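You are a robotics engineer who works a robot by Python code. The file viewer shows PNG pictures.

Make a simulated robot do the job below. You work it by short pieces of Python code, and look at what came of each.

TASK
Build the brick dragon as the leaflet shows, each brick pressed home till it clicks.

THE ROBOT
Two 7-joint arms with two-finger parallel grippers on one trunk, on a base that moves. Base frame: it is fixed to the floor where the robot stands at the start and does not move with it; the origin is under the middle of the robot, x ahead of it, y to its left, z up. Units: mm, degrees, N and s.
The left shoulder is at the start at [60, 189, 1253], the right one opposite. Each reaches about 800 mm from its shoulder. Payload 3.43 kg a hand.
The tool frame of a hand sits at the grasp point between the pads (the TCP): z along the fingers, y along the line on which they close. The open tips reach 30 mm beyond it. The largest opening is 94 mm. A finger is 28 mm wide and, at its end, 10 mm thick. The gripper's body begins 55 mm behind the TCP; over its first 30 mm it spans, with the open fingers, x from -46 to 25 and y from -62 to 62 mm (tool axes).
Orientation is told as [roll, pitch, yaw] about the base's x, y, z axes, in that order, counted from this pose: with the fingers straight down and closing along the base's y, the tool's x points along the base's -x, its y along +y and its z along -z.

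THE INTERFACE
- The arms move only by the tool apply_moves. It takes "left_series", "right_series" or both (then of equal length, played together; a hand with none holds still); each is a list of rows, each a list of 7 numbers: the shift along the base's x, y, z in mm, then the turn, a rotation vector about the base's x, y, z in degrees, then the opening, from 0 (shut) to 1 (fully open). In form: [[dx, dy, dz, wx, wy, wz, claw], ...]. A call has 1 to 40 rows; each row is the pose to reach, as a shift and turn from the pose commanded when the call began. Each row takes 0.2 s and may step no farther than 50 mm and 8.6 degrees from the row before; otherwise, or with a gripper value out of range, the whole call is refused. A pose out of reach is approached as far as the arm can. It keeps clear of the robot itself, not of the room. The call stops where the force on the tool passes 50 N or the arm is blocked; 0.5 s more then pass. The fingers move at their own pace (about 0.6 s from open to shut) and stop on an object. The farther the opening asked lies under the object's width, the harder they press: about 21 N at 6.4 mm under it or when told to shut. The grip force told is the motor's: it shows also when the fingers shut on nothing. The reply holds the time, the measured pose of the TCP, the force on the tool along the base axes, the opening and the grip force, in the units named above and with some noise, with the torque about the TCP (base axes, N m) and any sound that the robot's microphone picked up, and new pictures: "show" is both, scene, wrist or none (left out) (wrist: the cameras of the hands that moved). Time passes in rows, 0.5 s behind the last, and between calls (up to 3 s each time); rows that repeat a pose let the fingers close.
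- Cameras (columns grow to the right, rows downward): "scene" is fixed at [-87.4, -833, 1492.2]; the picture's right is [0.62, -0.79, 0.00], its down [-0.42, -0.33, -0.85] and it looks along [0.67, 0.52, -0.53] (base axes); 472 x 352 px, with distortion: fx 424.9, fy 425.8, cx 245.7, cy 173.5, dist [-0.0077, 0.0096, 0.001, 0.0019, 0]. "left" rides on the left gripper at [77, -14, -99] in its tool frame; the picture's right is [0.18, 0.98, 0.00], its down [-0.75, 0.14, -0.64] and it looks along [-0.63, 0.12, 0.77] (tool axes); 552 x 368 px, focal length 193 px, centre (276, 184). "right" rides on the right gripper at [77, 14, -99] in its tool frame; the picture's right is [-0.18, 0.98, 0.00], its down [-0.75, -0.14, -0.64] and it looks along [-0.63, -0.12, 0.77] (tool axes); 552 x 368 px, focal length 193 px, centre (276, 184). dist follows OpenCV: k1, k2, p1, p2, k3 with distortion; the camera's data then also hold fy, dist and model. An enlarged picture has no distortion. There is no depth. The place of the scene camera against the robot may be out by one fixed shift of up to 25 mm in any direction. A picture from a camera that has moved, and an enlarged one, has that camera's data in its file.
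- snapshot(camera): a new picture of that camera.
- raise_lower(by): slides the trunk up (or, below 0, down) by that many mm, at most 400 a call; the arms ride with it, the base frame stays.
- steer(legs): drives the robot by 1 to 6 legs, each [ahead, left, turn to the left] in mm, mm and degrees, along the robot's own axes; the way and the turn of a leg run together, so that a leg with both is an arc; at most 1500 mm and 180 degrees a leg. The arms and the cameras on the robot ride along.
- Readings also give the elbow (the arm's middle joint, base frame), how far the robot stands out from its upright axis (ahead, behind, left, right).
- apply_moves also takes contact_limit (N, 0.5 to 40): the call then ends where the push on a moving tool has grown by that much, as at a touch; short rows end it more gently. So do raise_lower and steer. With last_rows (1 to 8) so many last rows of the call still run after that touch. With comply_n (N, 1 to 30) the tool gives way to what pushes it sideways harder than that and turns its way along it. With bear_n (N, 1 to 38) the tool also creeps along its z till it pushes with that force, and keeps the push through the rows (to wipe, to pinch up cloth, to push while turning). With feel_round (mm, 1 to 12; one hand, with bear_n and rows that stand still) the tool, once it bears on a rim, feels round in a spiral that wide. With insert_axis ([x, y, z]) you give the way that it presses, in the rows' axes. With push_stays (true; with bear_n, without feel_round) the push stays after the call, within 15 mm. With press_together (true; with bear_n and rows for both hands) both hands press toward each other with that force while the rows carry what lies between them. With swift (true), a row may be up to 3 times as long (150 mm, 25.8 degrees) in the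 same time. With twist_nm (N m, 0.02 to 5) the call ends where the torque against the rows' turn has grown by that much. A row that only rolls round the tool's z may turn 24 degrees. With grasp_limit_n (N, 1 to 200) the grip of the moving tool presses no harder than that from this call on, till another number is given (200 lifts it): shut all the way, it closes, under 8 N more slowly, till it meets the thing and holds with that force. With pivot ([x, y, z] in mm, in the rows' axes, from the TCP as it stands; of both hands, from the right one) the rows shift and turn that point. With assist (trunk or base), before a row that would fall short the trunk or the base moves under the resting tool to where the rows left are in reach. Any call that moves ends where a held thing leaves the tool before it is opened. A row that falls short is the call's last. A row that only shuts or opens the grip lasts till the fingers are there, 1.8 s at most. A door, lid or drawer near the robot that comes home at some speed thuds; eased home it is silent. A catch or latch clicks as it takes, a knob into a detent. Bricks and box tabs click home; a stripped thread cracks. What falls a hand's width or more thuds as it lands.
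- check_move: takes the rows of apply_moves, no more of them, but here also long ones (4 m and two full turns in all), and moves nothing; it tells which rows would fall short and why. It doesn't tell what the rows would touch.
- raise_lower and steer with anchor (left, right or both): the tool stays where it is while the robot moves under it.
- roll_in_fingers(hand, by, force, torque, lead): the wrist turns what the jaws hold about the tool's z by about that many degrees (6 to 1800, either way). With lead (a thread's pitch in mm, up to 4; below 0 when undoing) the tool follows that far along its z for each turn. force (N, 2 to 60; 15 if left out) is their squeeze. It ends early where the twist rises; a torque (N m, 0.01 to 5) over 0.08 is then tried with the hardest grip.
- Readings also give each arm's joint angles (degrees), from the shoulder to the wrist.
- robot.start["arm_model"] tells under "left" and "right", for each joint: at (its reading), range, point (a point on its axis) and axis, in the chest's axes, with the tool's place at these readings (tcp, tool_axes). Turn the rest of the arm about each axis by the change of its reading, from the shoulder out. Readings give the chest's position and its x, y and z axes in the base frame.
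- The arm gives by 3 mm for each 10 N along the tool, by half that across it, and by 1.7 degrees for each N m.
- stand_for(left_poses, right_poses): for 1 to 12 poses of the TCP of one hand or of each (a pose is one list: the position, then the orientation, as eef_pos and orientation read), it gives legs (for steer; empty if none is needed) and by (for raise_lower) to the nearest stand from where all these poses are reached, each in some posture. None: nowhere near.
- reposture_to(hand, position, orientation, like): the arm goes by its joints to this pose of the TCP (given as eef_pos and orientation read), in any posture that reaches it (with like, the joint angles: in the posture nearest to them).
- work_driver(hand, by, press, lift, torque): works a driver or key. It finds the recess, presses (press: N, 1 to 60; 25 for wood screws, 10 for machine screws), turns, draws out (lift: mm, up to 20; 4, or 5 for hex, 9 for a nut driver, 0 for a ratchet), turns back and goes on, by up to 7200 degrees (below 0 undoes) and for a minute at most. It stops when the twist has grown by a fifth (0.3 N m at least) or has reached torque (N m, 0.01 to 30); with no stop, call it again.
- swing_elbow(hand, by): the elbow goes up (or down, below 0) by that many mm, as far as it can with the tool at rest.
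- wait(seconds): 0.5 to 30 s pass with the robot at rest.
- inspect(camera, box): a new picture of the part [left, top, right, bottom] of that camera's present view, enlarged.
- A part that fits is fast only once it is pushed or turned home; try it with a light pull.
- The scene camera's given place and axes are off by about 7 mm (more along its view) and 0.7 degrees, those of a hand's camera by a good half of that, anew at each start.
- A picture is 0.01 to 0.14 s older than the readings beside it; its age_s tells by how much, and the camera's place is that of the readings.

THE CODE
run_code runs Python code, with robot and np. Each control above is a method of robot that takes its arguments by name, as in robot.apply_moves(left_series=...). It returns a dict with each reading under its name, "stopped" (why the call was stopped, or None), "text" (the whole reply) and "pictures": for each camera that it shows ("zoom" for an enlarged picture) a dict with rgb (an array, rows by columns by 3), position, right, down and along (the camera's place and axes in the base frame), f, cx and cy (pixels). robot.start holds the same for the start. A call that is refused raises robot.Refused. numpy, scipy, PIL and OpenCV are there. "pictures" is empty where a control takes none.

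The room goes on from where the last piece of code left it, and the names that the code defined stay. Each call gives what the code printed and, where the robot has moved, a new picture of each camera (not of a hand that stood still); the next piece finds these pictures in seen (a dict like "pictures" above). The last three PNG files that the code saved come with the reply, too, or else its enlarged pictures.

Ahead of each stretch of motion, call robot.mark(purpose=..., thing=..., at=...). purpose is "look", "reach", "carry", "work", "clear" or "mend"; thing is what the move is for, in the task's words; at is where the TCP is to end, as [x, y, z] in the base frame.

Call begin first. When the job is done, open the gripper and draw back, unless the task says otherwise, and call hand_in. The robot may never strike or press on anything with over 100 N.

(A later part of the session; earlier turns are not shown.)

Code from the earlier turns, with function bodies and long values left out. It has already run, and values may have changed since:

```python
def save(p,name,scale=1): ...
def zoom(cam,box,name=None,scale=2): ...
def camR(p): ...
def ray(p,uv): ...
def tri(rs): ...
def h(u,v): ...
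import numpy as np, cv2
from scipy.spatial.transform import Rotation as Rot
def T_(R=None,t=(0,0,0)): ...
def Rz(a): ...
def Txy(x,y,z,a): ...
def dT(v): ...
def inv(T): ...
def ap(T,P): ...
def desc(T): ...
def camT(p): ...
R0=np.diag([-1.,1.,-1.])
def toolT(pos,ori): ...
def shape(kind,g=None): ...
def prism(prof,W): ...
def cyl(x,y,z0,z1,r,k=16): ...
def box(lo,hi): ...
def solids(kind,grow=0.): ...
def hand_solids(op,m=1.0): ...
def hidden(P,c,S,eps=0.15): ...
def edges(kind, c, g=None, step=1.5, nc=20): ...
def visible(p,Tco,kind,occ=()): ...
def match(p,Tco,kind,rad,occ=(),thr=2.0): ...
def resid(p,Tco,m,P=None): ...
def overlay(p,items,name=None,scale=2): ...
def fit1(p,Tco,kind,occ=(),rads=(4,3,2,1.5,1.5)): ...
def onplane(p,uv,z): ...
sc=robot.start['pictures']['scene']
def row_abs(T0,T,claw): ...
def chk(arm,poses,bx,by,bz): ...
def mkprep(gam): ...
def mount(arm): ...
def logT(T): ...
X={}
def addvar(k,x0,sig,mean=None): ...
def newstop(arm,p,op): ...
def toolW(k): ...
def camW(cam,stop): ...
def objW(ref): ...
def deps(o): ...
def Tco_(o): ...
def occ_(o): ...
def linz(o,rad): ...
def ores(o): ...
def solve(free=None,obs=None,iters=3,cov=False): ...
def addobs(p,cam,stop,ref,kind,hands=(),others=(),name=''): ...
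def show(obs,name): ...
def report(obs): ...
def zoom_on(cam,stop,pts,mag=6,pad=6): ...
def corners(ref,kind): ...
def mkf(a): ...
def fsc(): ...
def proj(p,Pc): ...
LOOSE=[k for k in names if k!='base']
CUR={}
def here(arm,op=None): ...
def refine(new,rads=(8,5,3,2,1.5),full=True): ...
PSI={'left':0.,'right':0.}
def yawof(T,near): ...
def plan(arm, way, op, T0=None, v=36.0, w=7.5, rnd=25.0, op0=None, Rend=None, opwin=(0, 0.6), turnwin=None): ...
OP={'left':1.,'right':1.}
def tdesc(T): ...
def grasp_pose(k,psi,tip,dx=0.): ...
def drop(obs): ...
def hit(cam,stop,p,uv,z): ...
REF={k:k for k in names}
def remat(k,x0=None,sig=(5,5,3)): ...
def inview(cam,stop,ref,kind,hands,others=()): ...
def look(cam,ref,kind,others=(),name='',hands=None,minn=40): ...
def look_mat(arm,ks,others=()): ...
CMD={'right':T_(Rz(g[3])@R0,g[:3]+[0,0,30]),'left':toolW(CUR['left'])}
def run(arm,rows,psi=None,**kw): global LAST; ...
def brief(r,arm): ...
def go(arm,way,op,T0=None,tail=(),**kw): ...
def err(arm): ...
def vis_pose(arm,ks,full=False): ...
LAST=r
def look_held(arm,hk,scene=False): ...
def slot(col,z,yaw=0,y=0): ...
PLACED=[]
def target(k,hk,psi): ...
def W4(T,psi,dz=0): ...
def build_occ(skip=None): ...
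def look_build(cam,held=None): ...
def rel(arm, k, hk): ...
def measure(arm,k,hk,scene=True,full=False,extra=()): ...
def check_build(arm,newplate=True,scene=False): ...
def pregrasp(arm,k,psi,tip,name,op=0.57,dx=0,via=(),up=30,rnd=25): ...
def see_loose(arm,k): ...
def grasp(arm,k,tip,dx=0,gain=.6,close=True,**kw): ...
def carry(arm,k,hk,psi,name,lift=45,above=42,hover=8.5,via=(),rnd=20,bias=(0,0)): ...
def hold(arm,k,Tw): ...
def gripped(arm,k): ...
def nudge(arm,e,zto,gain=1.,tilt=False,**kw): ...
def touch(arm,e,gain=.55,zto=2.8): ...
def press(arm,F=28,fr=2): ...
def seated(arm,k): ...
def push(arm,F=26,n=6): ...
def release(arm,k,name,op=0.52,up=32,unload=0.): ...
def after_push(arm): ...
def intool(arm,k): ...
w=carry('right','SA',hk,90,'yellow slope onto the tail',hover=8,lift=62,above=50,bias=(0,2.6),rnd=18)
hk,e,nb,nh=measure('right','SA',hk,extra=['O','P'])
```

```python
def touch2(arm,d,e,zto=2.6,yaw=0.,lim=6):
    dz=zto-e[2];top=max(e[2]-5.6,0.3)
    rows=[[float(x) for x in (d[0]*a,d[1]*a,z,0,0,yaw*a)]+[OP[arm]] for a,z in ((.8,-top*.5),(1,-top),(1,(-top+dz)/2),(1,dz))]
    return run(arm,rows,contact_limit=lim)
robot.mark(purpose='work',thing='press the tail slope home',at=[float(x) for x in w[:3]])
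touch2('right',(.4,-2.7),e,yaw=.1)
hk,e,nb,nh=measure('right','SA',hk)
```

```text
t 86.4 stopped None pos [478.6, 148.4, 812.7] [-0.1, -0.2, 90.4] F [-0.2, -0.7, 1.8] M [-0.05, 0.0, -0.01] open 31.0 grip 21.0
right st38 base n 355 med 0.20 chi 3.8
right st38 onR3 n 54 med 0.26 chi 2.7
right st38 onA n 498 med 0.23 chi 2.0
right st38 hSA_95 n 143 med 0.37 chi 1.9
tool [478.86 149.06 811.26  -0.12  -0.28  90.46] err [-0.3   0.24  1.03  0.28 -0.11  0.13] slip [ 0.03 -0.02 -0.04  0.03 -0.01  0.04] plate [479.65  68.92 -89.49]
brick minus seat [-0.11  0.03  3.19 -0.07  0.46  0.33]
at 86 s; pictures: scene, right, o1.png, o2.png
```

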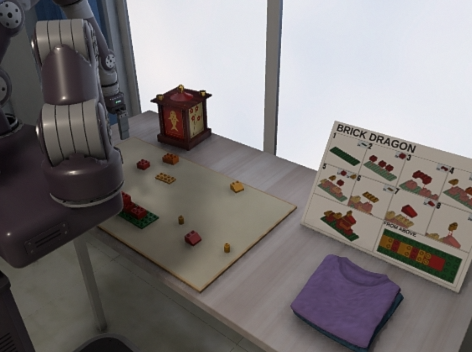

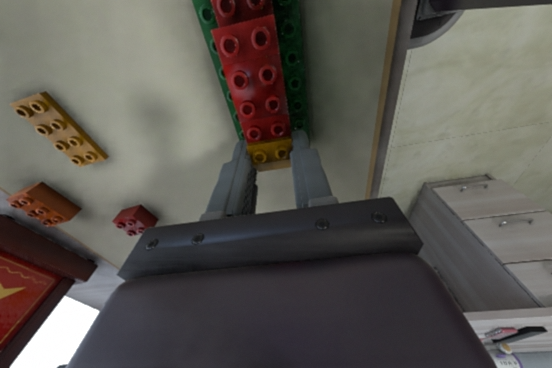

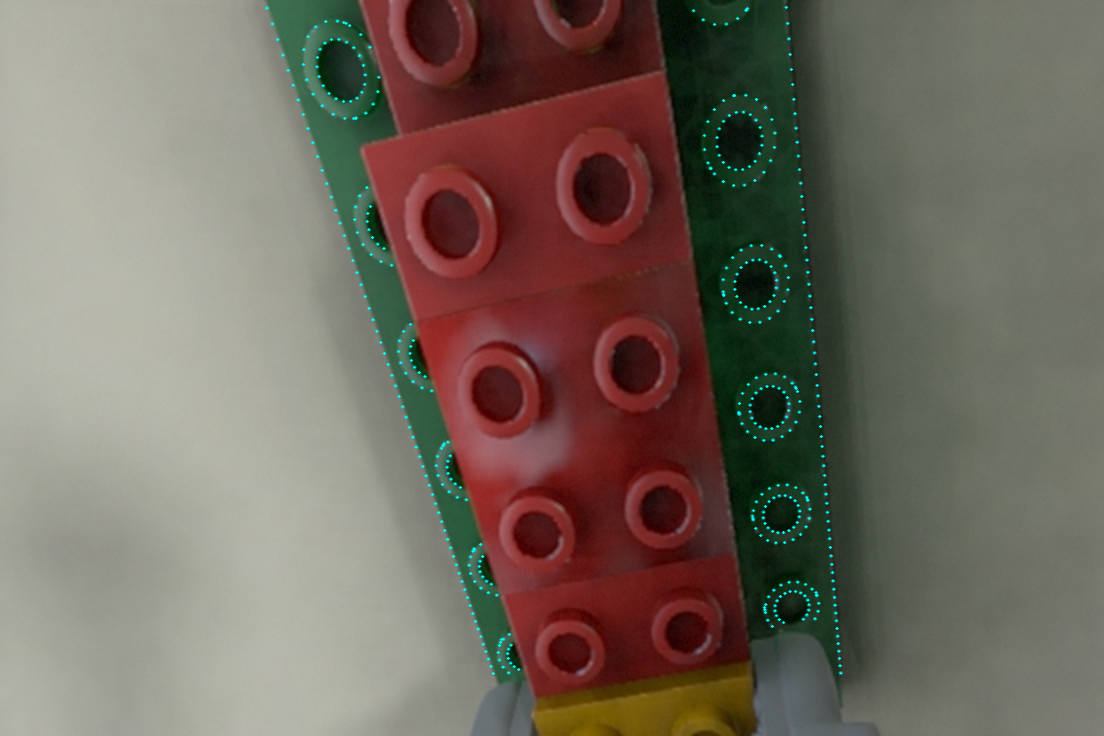

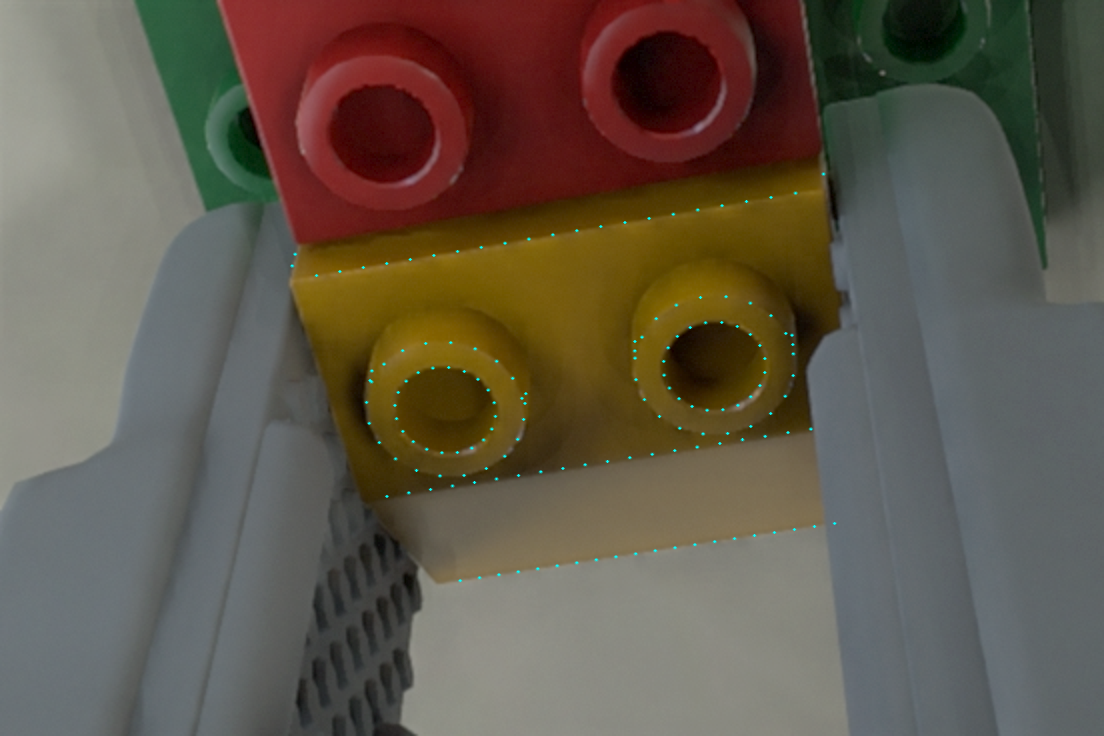

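```python
r=push('right',F=20,n=5);nb,nh=seated('right','SA')
```

```text
t 87.6 stopped None pos [480.5, 148.1, 807.7] [-0.2, -0.1, 90.4] F [-1.4, -5.3, 20.3] M [-0.2, 0.05, -0.03] open 31.0 grip 21.1
   >> left_mean force: [0.15, -0.04, -0.11]
   >> right_mean force: [-1.49, -3.12, 14.05]
   >> heard: click
right st39 R2 n 70 med 0.33 chi 3.8
right st39 O n 404 med 0.36 chi 0.4
right st39 P n 509 med 0.33 chi 2.2
right st39 base n 324 med 0.22 chi 4.1
right st39 onA n 501 med 0.23 chi 2.3
right st39 base n 324 med 0.22 chi 4.1
right st39 onA n 501 med 0.23 chi 2.3
right st39 SA n 119 med 0.24 chi 0.3
plate [479.79  68.45 -89.52] slid [ 0.14 -0.47 -0.03] brick vs slot [ 0.15  0.01 -0.29  0.07  0.04  0.32] tool [478.99 148.7  807.84  -0.19  -0.17  90.48]
at 88 s; pictures: scene, right, o1.png, o2.png
```

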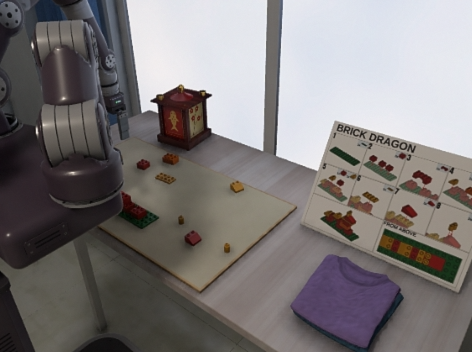

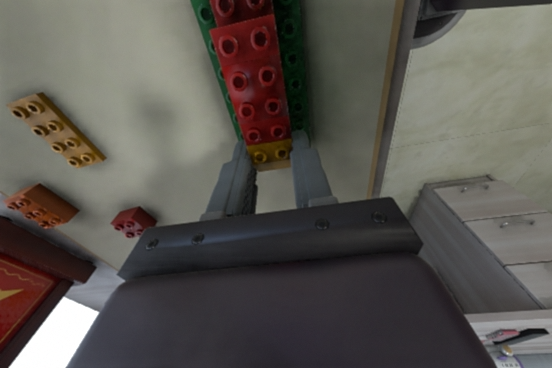

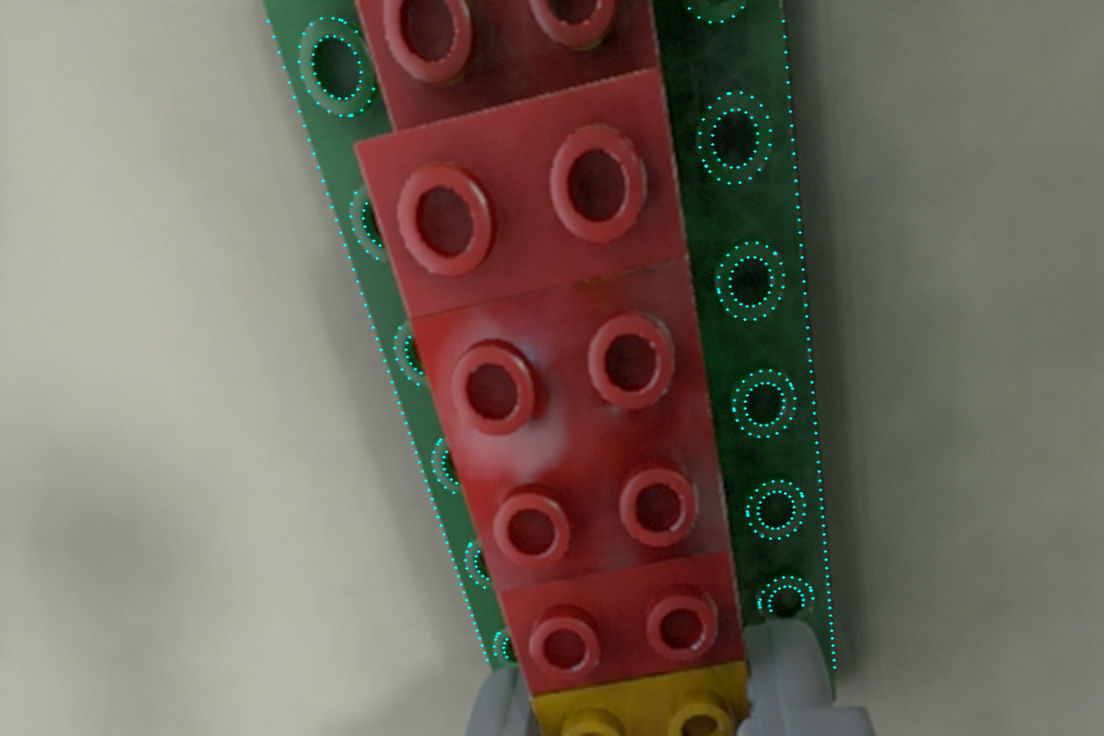

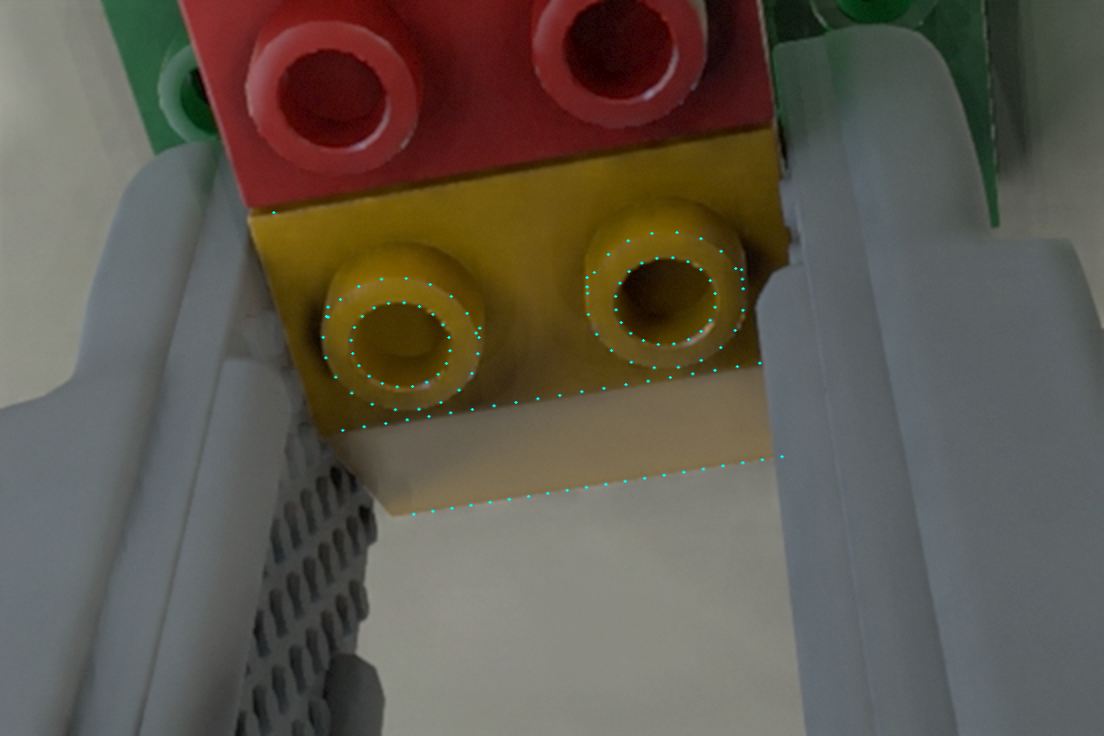

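```python
PLACED.append('SA');u=after_push('right')
release('right','SA','tail slope',unload=u)
nb=check_build('right');show([nb[-1]],'o2.png')
CMD['right'][2,3]+=0.7*err('right')[2]
new=pregrasp('right','SB',75,4.5,'second yellow slope',up=33)
zl=zoom('scene',[140,80,229,150],'lan.png')
```

```text
t 89.5 stopped None pos [478.8, 148.8, 840.1] [-0.1, -0.1, 90.4] F [-0.4, -0.4, -0.2] M [-0.01, 0.01, 0.01] open 49.0 grip 0.0
right st40 R2 n 286 med 0.37 chi 4.1
right st40 O n 436 med 0.32 chi 1.5
right st40 P n 515 med 0.33 chi 2.1
right st40 base n 501 med 0.15 chi 2.7
right st40 onR3 n 75 med 0.20 chi 2.0
right st40 onA n 505 med 0.22 chi 1.6
right st40 onSA n 182 med 0.50 chi 4.8
plate [479.8   68.48 -89.48] err [-0.08 -0.62 -0.4   0.17 -0.15  0.14]
14 rows
t 93.3 stopped None pos [765.7, -105.3, 816.6] [-0.4, -0.3, 75.0] F [-0.3, -0.2, 0.6] M [0.0, 0.0, -0.02] open 52.9 grip 0.1
   joints [-8.9, 70.3, 22.1, 40.9, 0.2, 46.2, -66.3] chest [184.4, 1.8, 1170.6]
right st41 SB n 246 med 0.26 chi 3.4
moved [-0.7  -0.74 -0.02] tool [ 766.12 -107.12  816.34   -0.53   -0.24   74.91] err [ 1.46 -0.47  0.8   0.1  -0.57 -0.17]
at 93 s; pictures: scene, right, o2.png, o1.png, lan.png
```

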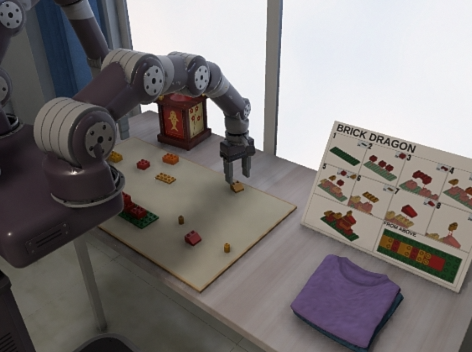

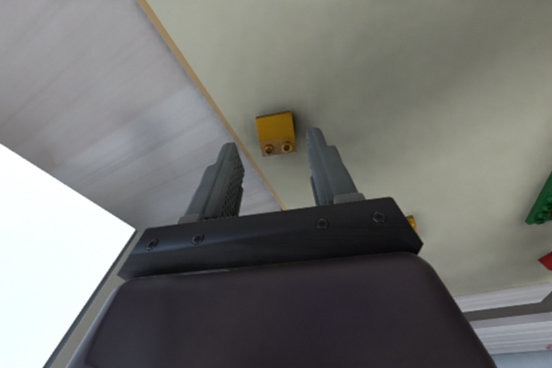

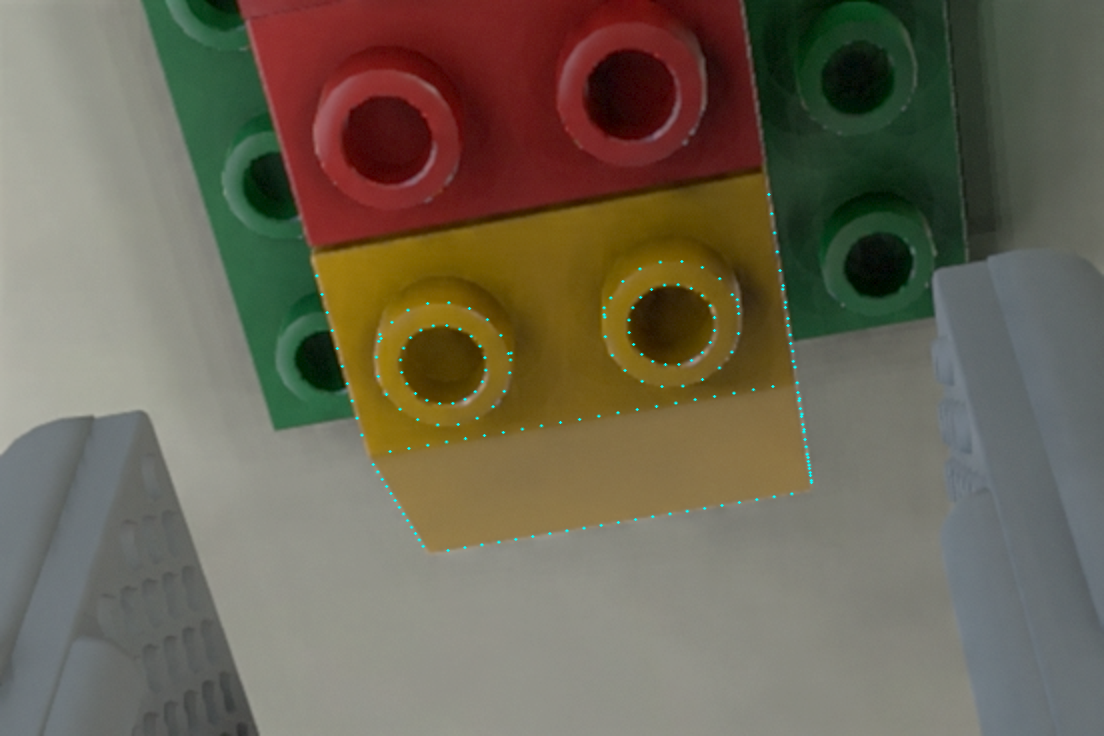

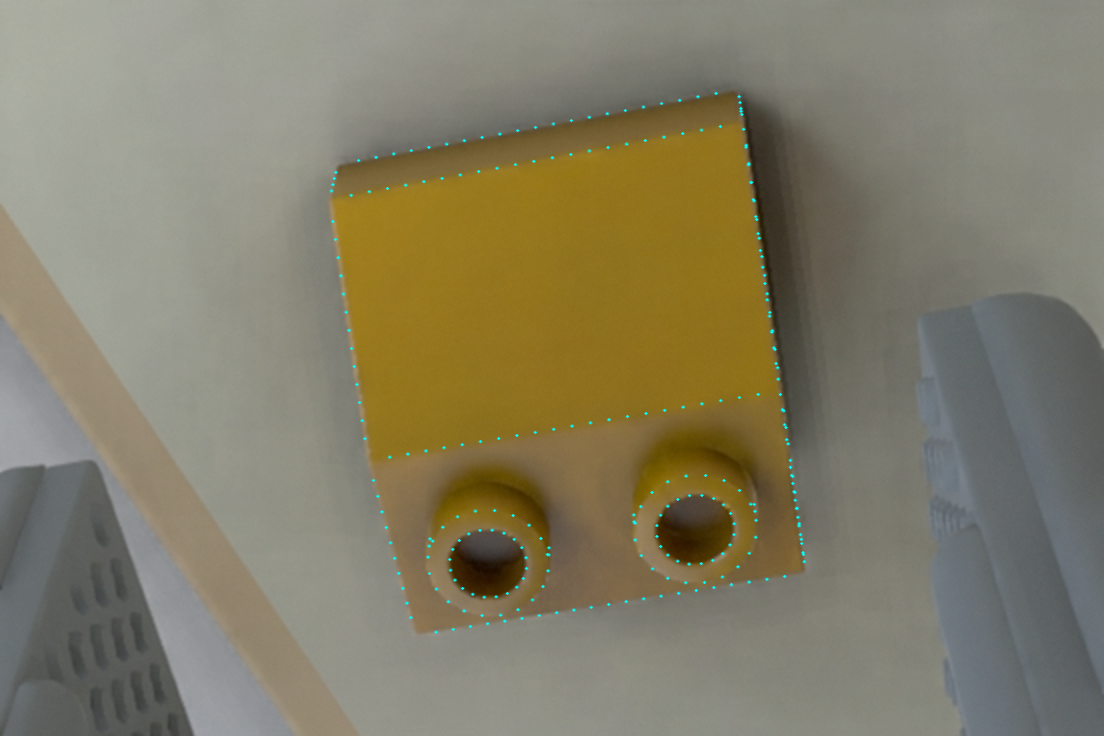

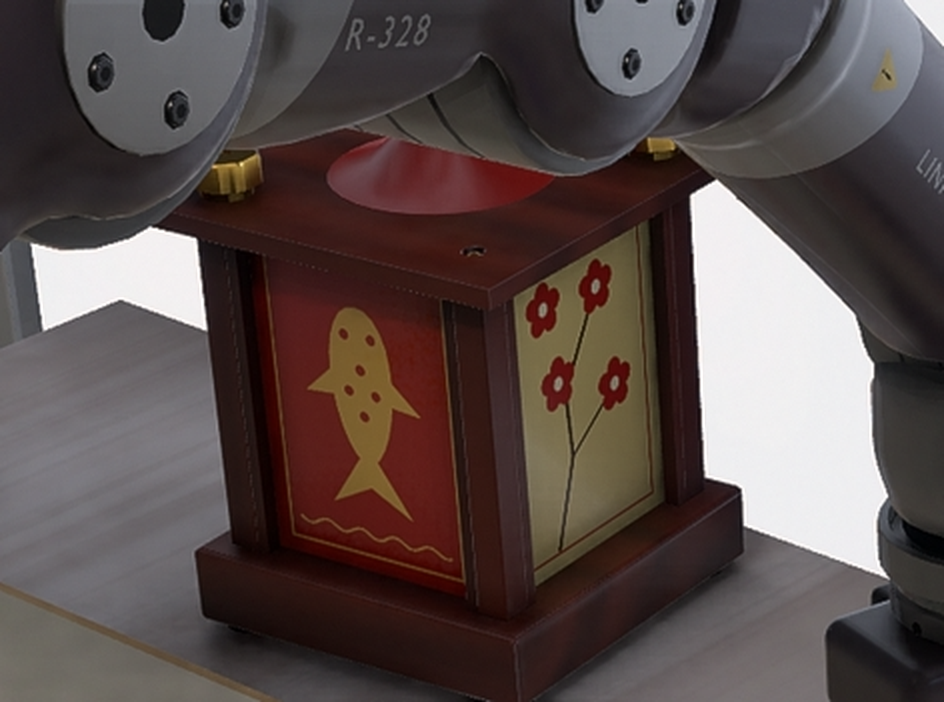

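```python
Cs=camW('scene',None)
def rayW(cam,stop,p,uv):
    C=camW(cam,stop);d=C[:3,:3]@[(uv[0]+.5-p['cx'])/p['f'],(uv[1]+.5-p['cy'])/p['f'],1];return C[:3,3],d/np.linalg.norm(d)
for uv in [(203,614),(520,702),(745,552)]: print('base',hit('scene',None,zl,h(*uv),746).round())
for zz in (880,890,900,910,920):
    a=hit('scene',None,zl,h(490,290),zz);b=hit('scene',None,sc,(150.5,99.5),zz);c=hit('scene',None,sc,(212,95),zz)
    print(zz,a.round(),b.round(),c.round(),((b+c)/2).round())
pl=zoom('left',[200,160,340,253],'l1.png')
print(tdesc(toolW(CUR['left'])),X[REF['O']])
```

```text
base [831. 341. 746.]
base [857. 197. 746.]
base [999. 216. 746.]
880 [902. 245. 880.] [880. 412. 880.] [1060.  261.  880.] [970. 336. 880.]
890 [886. 228. 890.] [864. 392. 890.] [1042.  243.  890.] [953. 317. 890.]
900 [870. 210. 900.] [848. 371. 900.] [1023.  225.  900.] [935. 298. 900.]
910 [854. 193. 910.] [832. 351. 910.] [1004.  208.  910.] [918. 279. 910.]
920 [838. 176. 920.] [816. 331. 920.] [985. 190. 920.] [901. 261. 920.]
[595.71 250.68 927.85  -0.03   0.01   0.03] [753.97658141 184.90832304 -81.28919281]
at 93 s; pictures: l1.png
```

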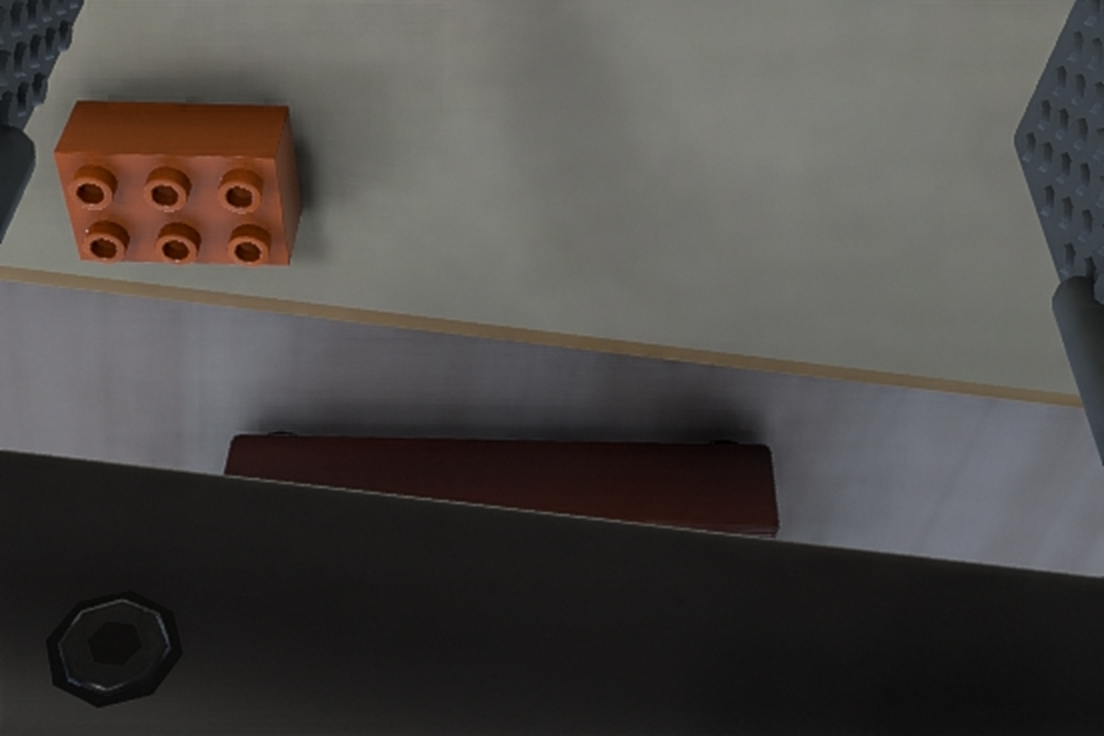

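```python
CMD['left']=toolW(CUR['left'])
new=pregrasp('left','O',98,4.5,'orange 2x3 brick',up=33)
```

```text
17 rows
t 97.7 stopped None pos [754.6, 187.1, 816.4] [0.0, -0.1, 98.4] F [0.5, 0.1, -1.0] M [-0.02, 0.03, 0.01] open 53.8 grip 0.1
   joints [-0.3, 72.2, 7.9, 61.4, -0.2, 38.4, 98.9] chest [185.4, 1.1, 1170.4]
left st42 O n 420 med 0.27 chi 2.6
left st42 P n 496 med 0.37 chi 3.4
moved [-0.14  0.01 -0.01] tool [753.97 187.36 814.95   0.02  -0.04  98.53] err [-0.01  2.45 -0.59  0.03  0.03 -0.18]
at 98 s; pictures: scene, left, o1.png
```

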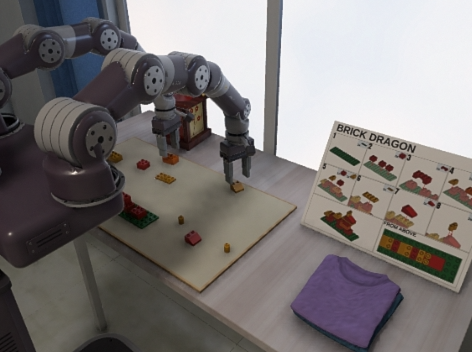

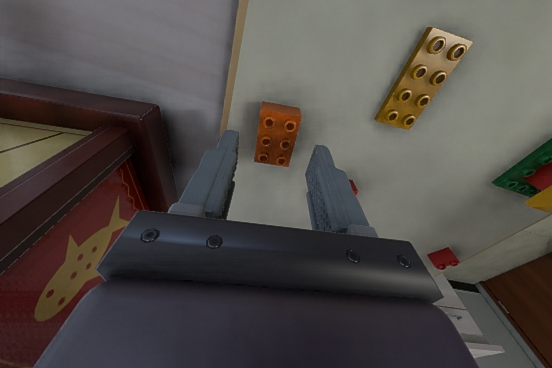

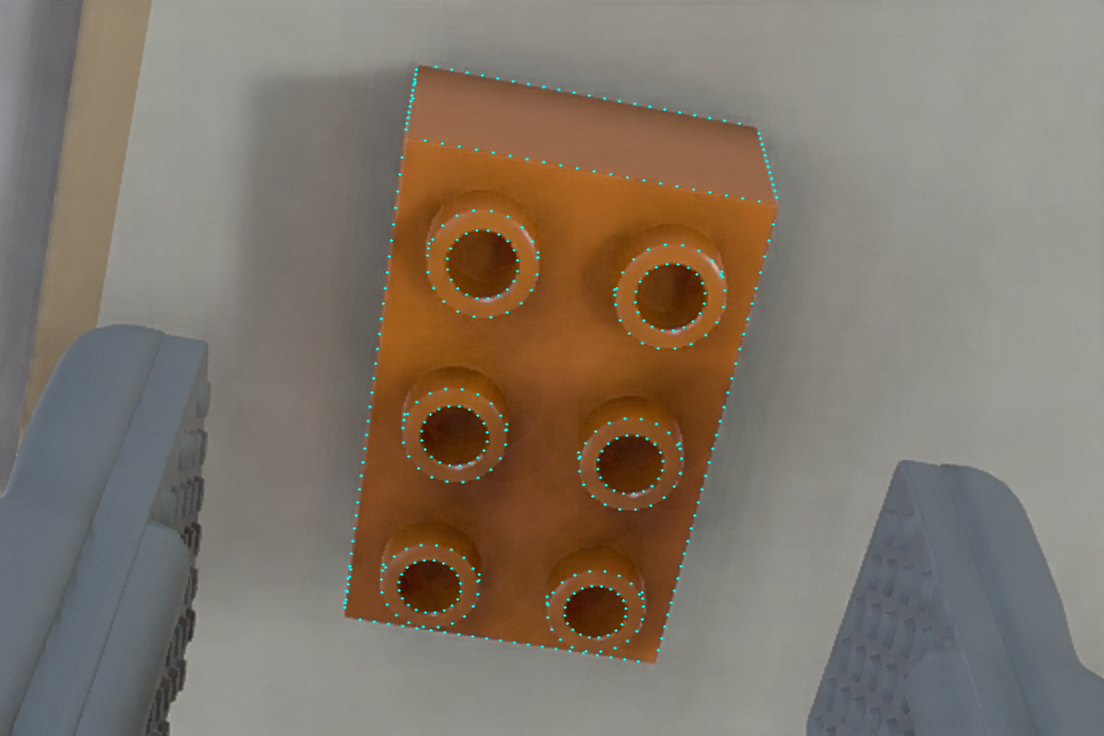

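```python
hk=grasp('left','O',4.5,gain=.5)
assert 28<LAST['left_opening']<32.5
LOOSE.remove('O');solve()
w=carry('left','O',hk,90,'orange 2x3 brick onto the red bricks',hover=8,lift=58,above=50,bias=(0,-2.8),rnd=18)
hk,e,nb,nh=measure('left','O',hk,extra=['H1','P'],full=True)
print(X['left'].round(2),X['z'])
```

```text
t 100.1 stopped None pos [754.7, 182.3, 782.4] [0.2, -0.3, 98.5] F [0.0, 0.4, 0.0] M [0.02, 0.02, 0.04] open 30.8 grip 21.0
left st43 P n 481 med 0.42 chi 3.5
left st43 base n 124 med 0.25 chi 1.5
left st43 hO_106 n 350 med 0.25 chi 3.6
in hand [   2.09   -0.28  -33.38    0.29   -0.04 -179.86] world [754.41 184.95 748.21   0.06   0.11 -81.35] err [ 0.74 -0.92 -0.95  0.12  0.25 -0.19]
t 103.4 stopped None pos [478.9, 38.4, 816.2] [0.0, 0.0, 90.4] F [0.9, -0.7, 0.7] M [0.01, 0.01, 0.0] open 30.8 grip 20.7
   joints [-32.6, 39.7, 37.6, 106.7, 0.4, -4.2, 122.6]
left st44 base n 600 med 0.15 chi 2.9
left st44 onR4 n 149 med 0.37 chi 3.3
left st44 onA n 129 med 0.24 chi 2.3
left st44 P n 412 med 0.43 chi 2.7
left st44 hO_108 n 345 med 0.32 chi 2.2
tool [479.25  38.   815.19  -0.18   0.04  90.35] err [-0.77 -1.23 -0.21 -0.04 -0.18  0.02] slip [ 0.01  0.01  0.01 -0.02  0.02 -0.14] plate [479.91  68.43 -89.52]
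brick minus seat [-0.5  -4.1   7.79 -0.08 -0.47 -0.12]
[ 0.86 -0.27  1.96  0.07 -0.15  0.12] [748.15303841]
at 103 s; pictures: scene, left, o1.png, o2.png
```

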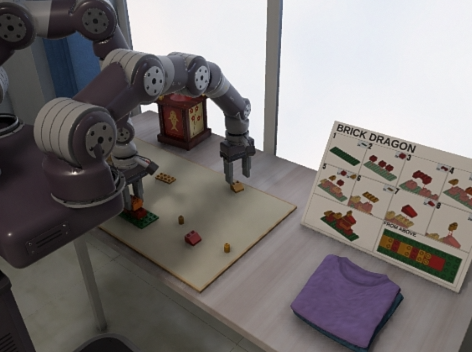

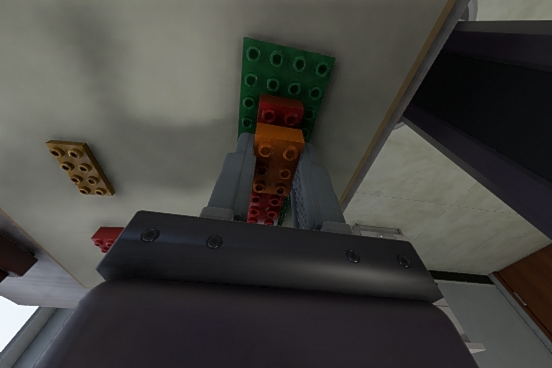

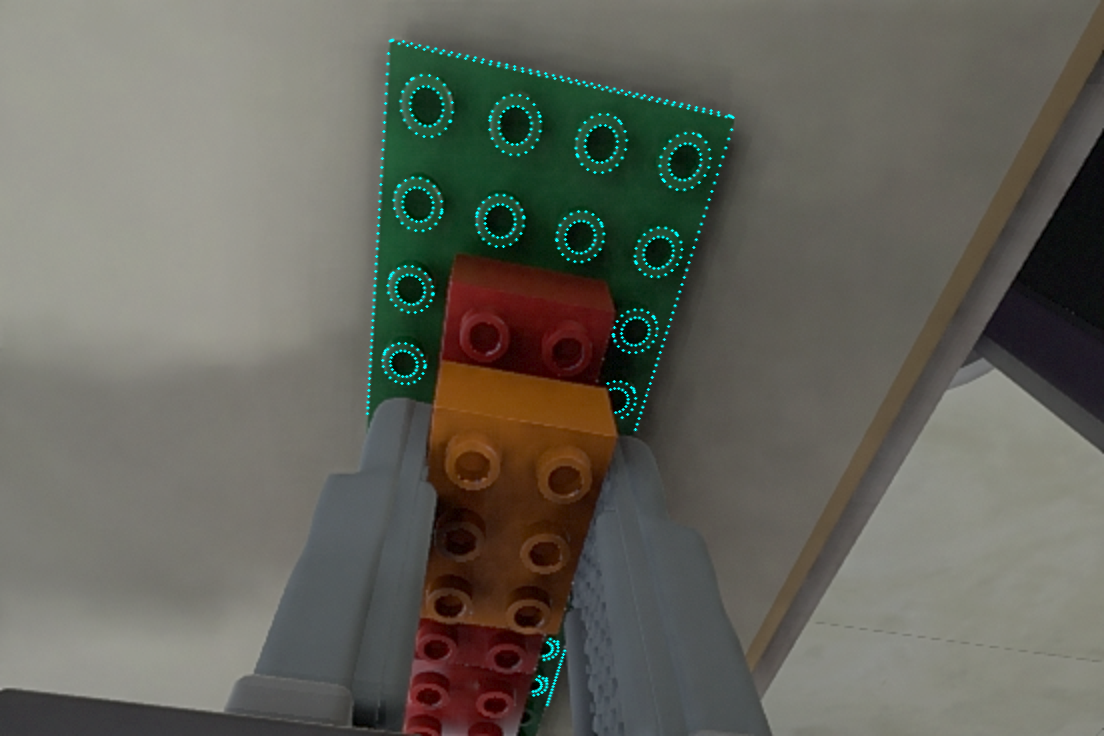

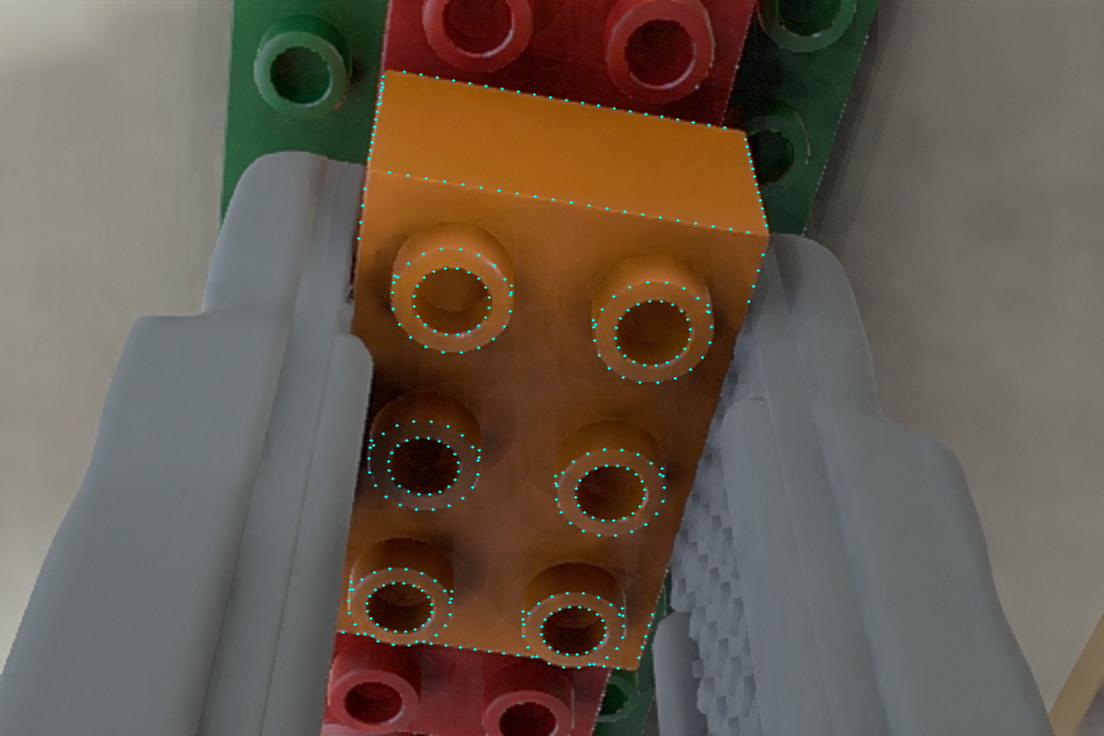

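```python
robot.mark(purpose='work',thing='press the orange brick home',at=[float(x) for x in w[:3]])
touch2('left',(.25,3.65),e,yaw=.1)
hk,e,nb,nh=measure('left','O',hk)
if e[2]<3.65:
    r=push('left');nb,nh=seated('left','O')
```

```text
t 104.5 stopped None pos [480.0, 41.6, 811.2] [-0.1, 0.1, 90.4] F [0.8, 0.2, 1.1] M [0.02, -0.03, 0.01] open 30.8 grip 20.8
left st45 base n 642 med 0.17 chi 3.4
left st45 onR4 n 152 med 0.36 chi 2.3
left st45 onA n 110 med 0.28 chi 2.6
left st45 hO_110 n 342 med 0.31 chi 1.8
tool [479.88  42.34 810.73  -0.11   0.09  90.31] err [-0.4  -0.54  0.52 -0.09 -0.11 -0.12] slip [ 0.   -0.    0.01 -0.03  0.02 -0.01] plate [479.91  68.43 -89.51]
brick minus seat [ 0.09  0.21  3.33 -0.11 -0.38 -0.17]
t 105.9 stopped None pos [480.4, 41.5, 807.5] [-0.2, 0.0, 90.6] F [0.4, 3.7, 23.7] M [0.11, -0.07, 0.01] open 31.0 grip 21.1
   >> left_mean force: [1.4, 2.8, 19.58]
   >> right_mean force: [-0.04, 0.01, -0.08]
   >> heard: click
left st46 P n 396 med 0.43 chi 1.6
left st46 base n 675 med 0.21 chi 4.3
left st46 onR4 n 173 med 0.42 chi 4.4
left st46 onA n 99 med 0.25 chi 1.4
left st46 base n 675 med 0.21 chi 4.3
left st46 onR4 n 173 med 0.42 chi 4.4
left st46 onA n 99 med 0.25 chi 1.4
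left st46 O n 326 med 0.24 chi 0.2
plate [479.72  67.51 -89.39] slid [-0.19 -0.92  0.12] brick vs slot [ 0.01  0.08  0.05  0.35  0.05 -0.14] tool [479.62  41.24 807.16  -0.4   -0.02  90.48]
at 106 s; pictures: scene, left, o1.png, o2.png
```

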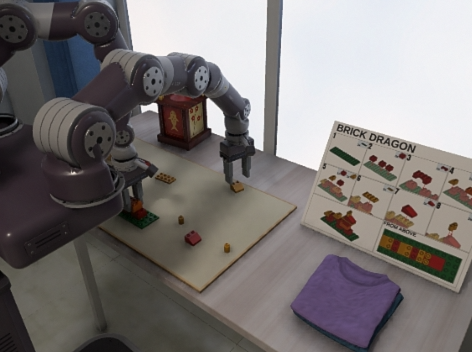

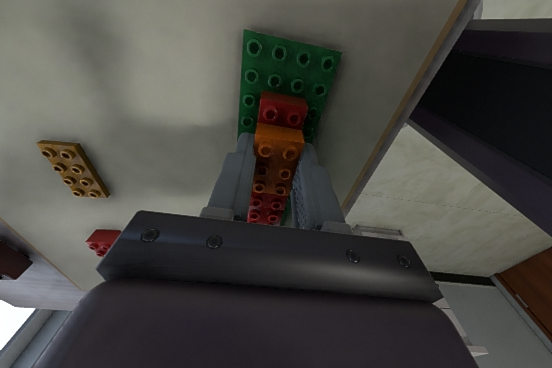

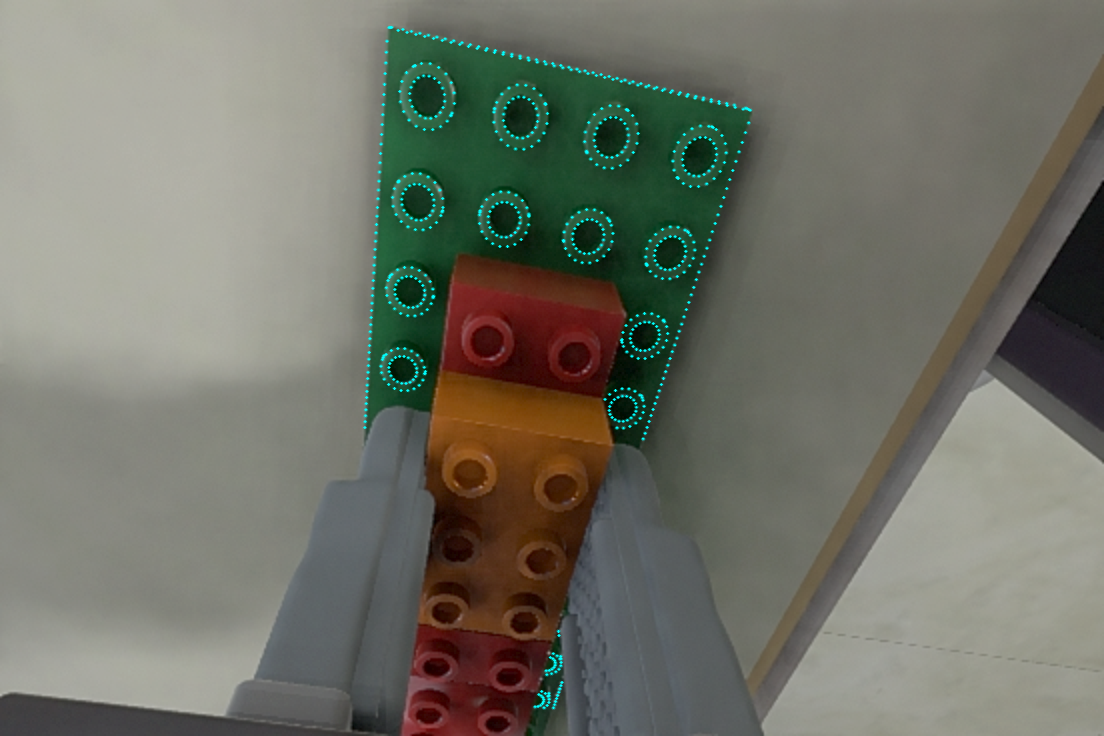

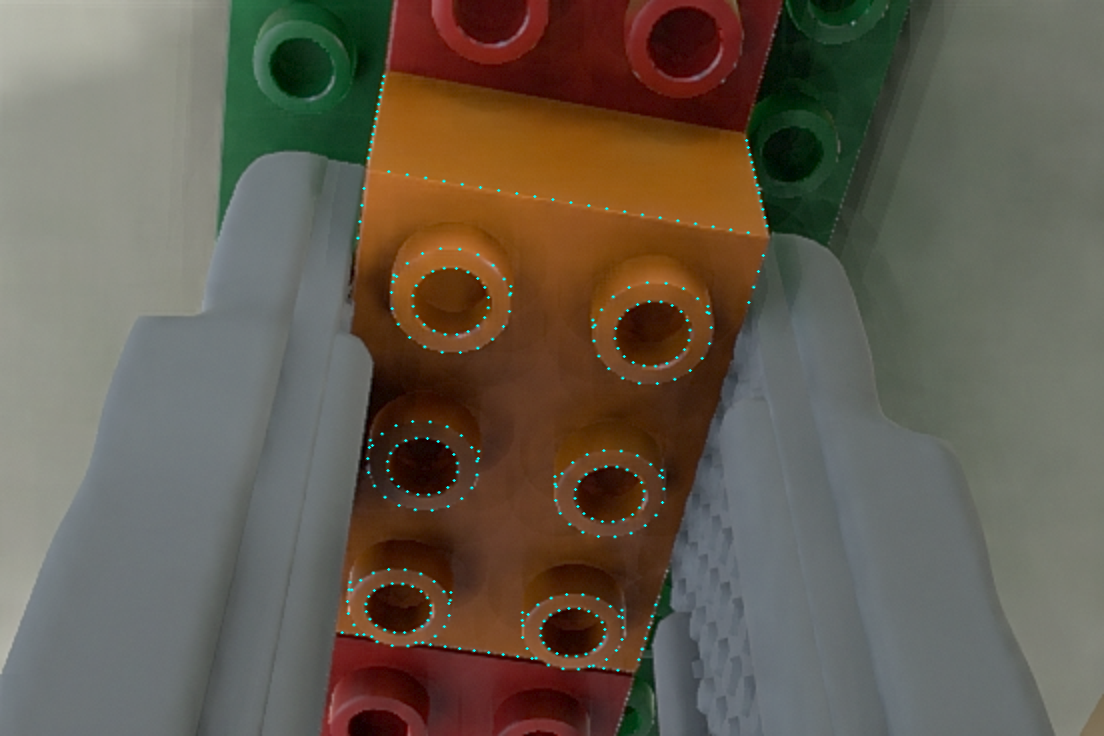

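```python
PLACED.append('O');u=after_push('left')
release('left','O','orange 2x3 brick',unload=u,up=34)
nb=check_build('left');show([nb[-1]],'o2.png')
CMD['left'][2,3]+=0.7*err('left')[2]
new=pregrasp('left','R2',99,4.5,'fourth red 2x2 brick',up=33)
```

```text
t 107.9 stopped None pos [479.2, 42.5, 841.2] [-0.2, 0.0, 90.6] F [0.7, -0.3, 0.3] M [0.0, 0.0, -0.01] open 49.0 grip 0.2
left st47 P n 498 med 0.38 chi 1.8
left st47 base n 1018 med 0.18 chi 4.4
left st47 onR4 n 152 med 0.44 chi 3.8
left st47 onA n 398 med 0.27 chi 3.0
left st47 onO n 395 med 0.28 chi 2.9
plate [480.26  67.56 -89.41] err [-0.88  0.04  0.49  0.11 -0.22  0.12]
11 rows
t 110.3 stopped None pos [670.8, 228.8, 815.9] [0.1, 0.0, 99.3] F [0.3, 0.0, -0.4] M [0.02, 0.01, 0.01] open 54.0 grip 0.0
   joints [5.3, 55.7, 22.0, 80.2, 0.0, 22.0, 93.9] chest [184.7, 0.2, 1170.9]
left st48 R2 n 314 med 0.29 chi 3.0
left st48 P n 132 med 0.44 chi 2.2
left st48 SH n 47 med 0.12 chi 1.6
moved [-0.01  0.04 -0.15] tool [670.52 228.85 815.5    0.16   0.04  99.16] err [ 0.64 -0.23 -0.16 -0.07  0.15 -0.05]
at 110 s; pictures: scene, left, o2.png, o1.png
```

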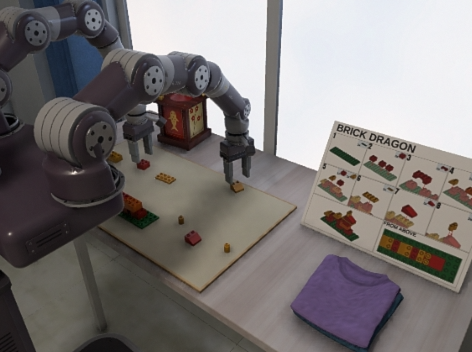

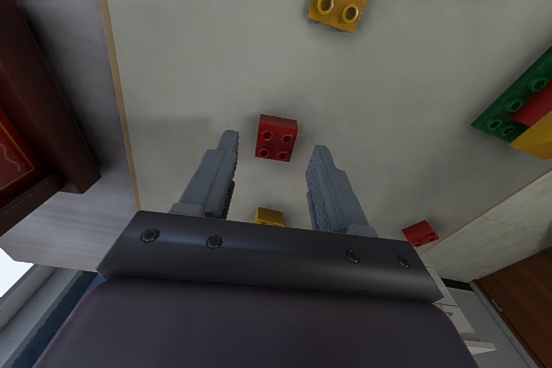

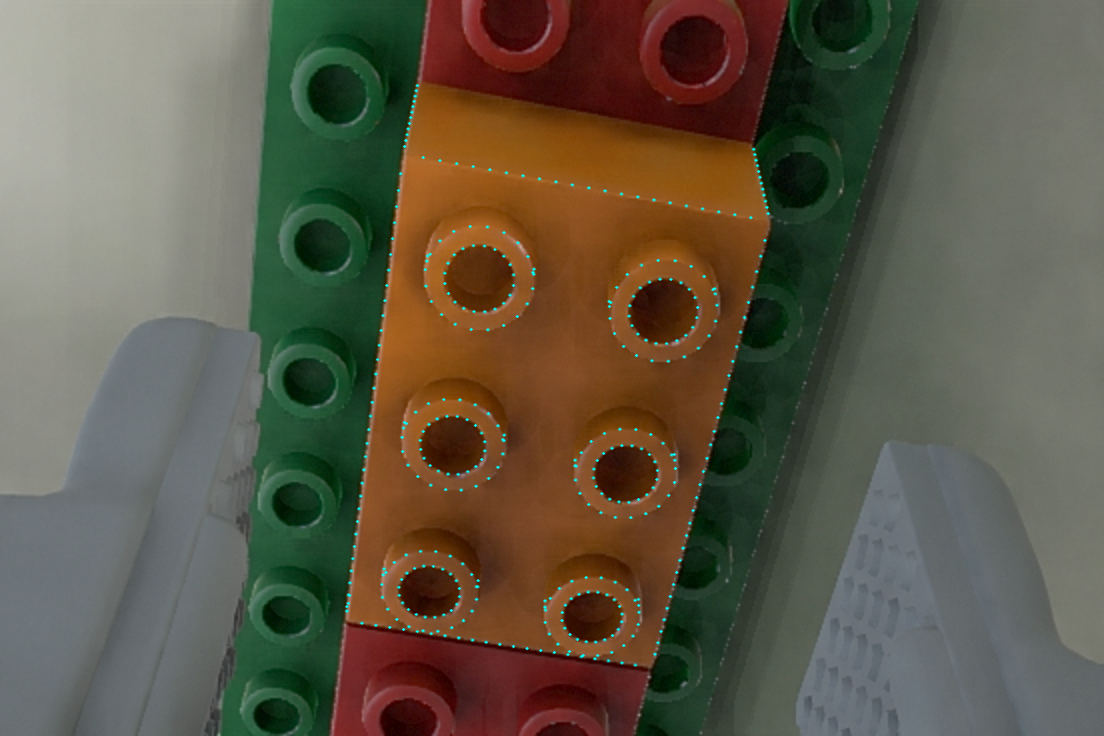

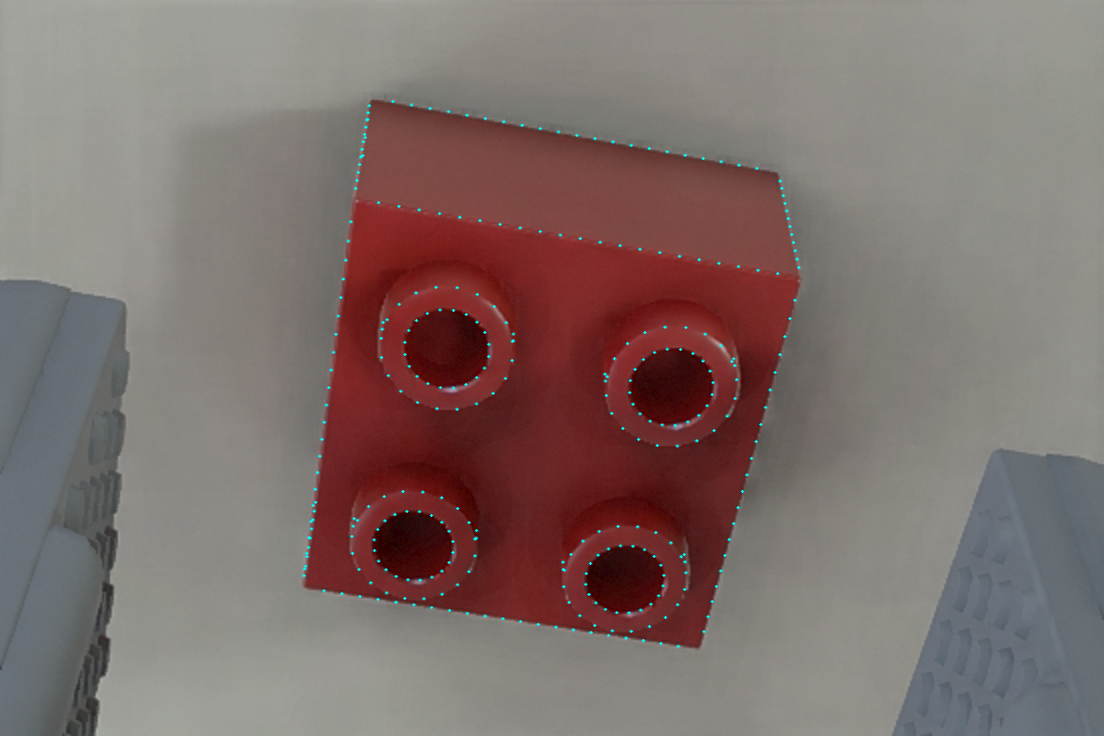

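```python
new=see_loose('right','SB')
CMD['right'][:3,:3]=Rot.from_euler('xyz',[-.3,-.25,PSI['right']],degrees=True).as_matrix()@R0
CMD['right'][2,3]+=0.4*err('right')[2]
g=grasp_pose(REF['SB'],75,4.5,-1)
robot.mark(purpose='reach',thing='second yellow slope',at=[float(x) for x in g[:3]])
hk=grasp('right','SB',4.5,dx=-1,gain=.5)
assert 28<LAST['right_opening']<32.5
```

```text
right st49 SB n 247 med 0.29 chi 4.2
moved [-0.59  0.8   0.13] tool [ 765.74 -106.33  816.39   -0.52   -0.28   75.02] err [ 1.07  0.32  0.86  0.13 -0.57 -0.05]
t 112.1 stopped None pos [761.9, -106.0, 782.9] [0.3, 0.3, 75.0] F [-0.3, -0.7, 0.4] M [-0.01, 0.01, 0.03] open 31.2 grip 20.9
right st50 hSB_121 n 163 med 0.33 chi 2.0
in hand [   0.29   -0.13  -34.51    0.11    0.2  -179.96] world [ 763.95 -106.36  747.7    -0.1     0.03 -104.94] err [ 0.78 -0.77 -0.44 -0.12  0.25 -0.14]
at 112 s; pictures: scene, right, o1.png, o2.png
```

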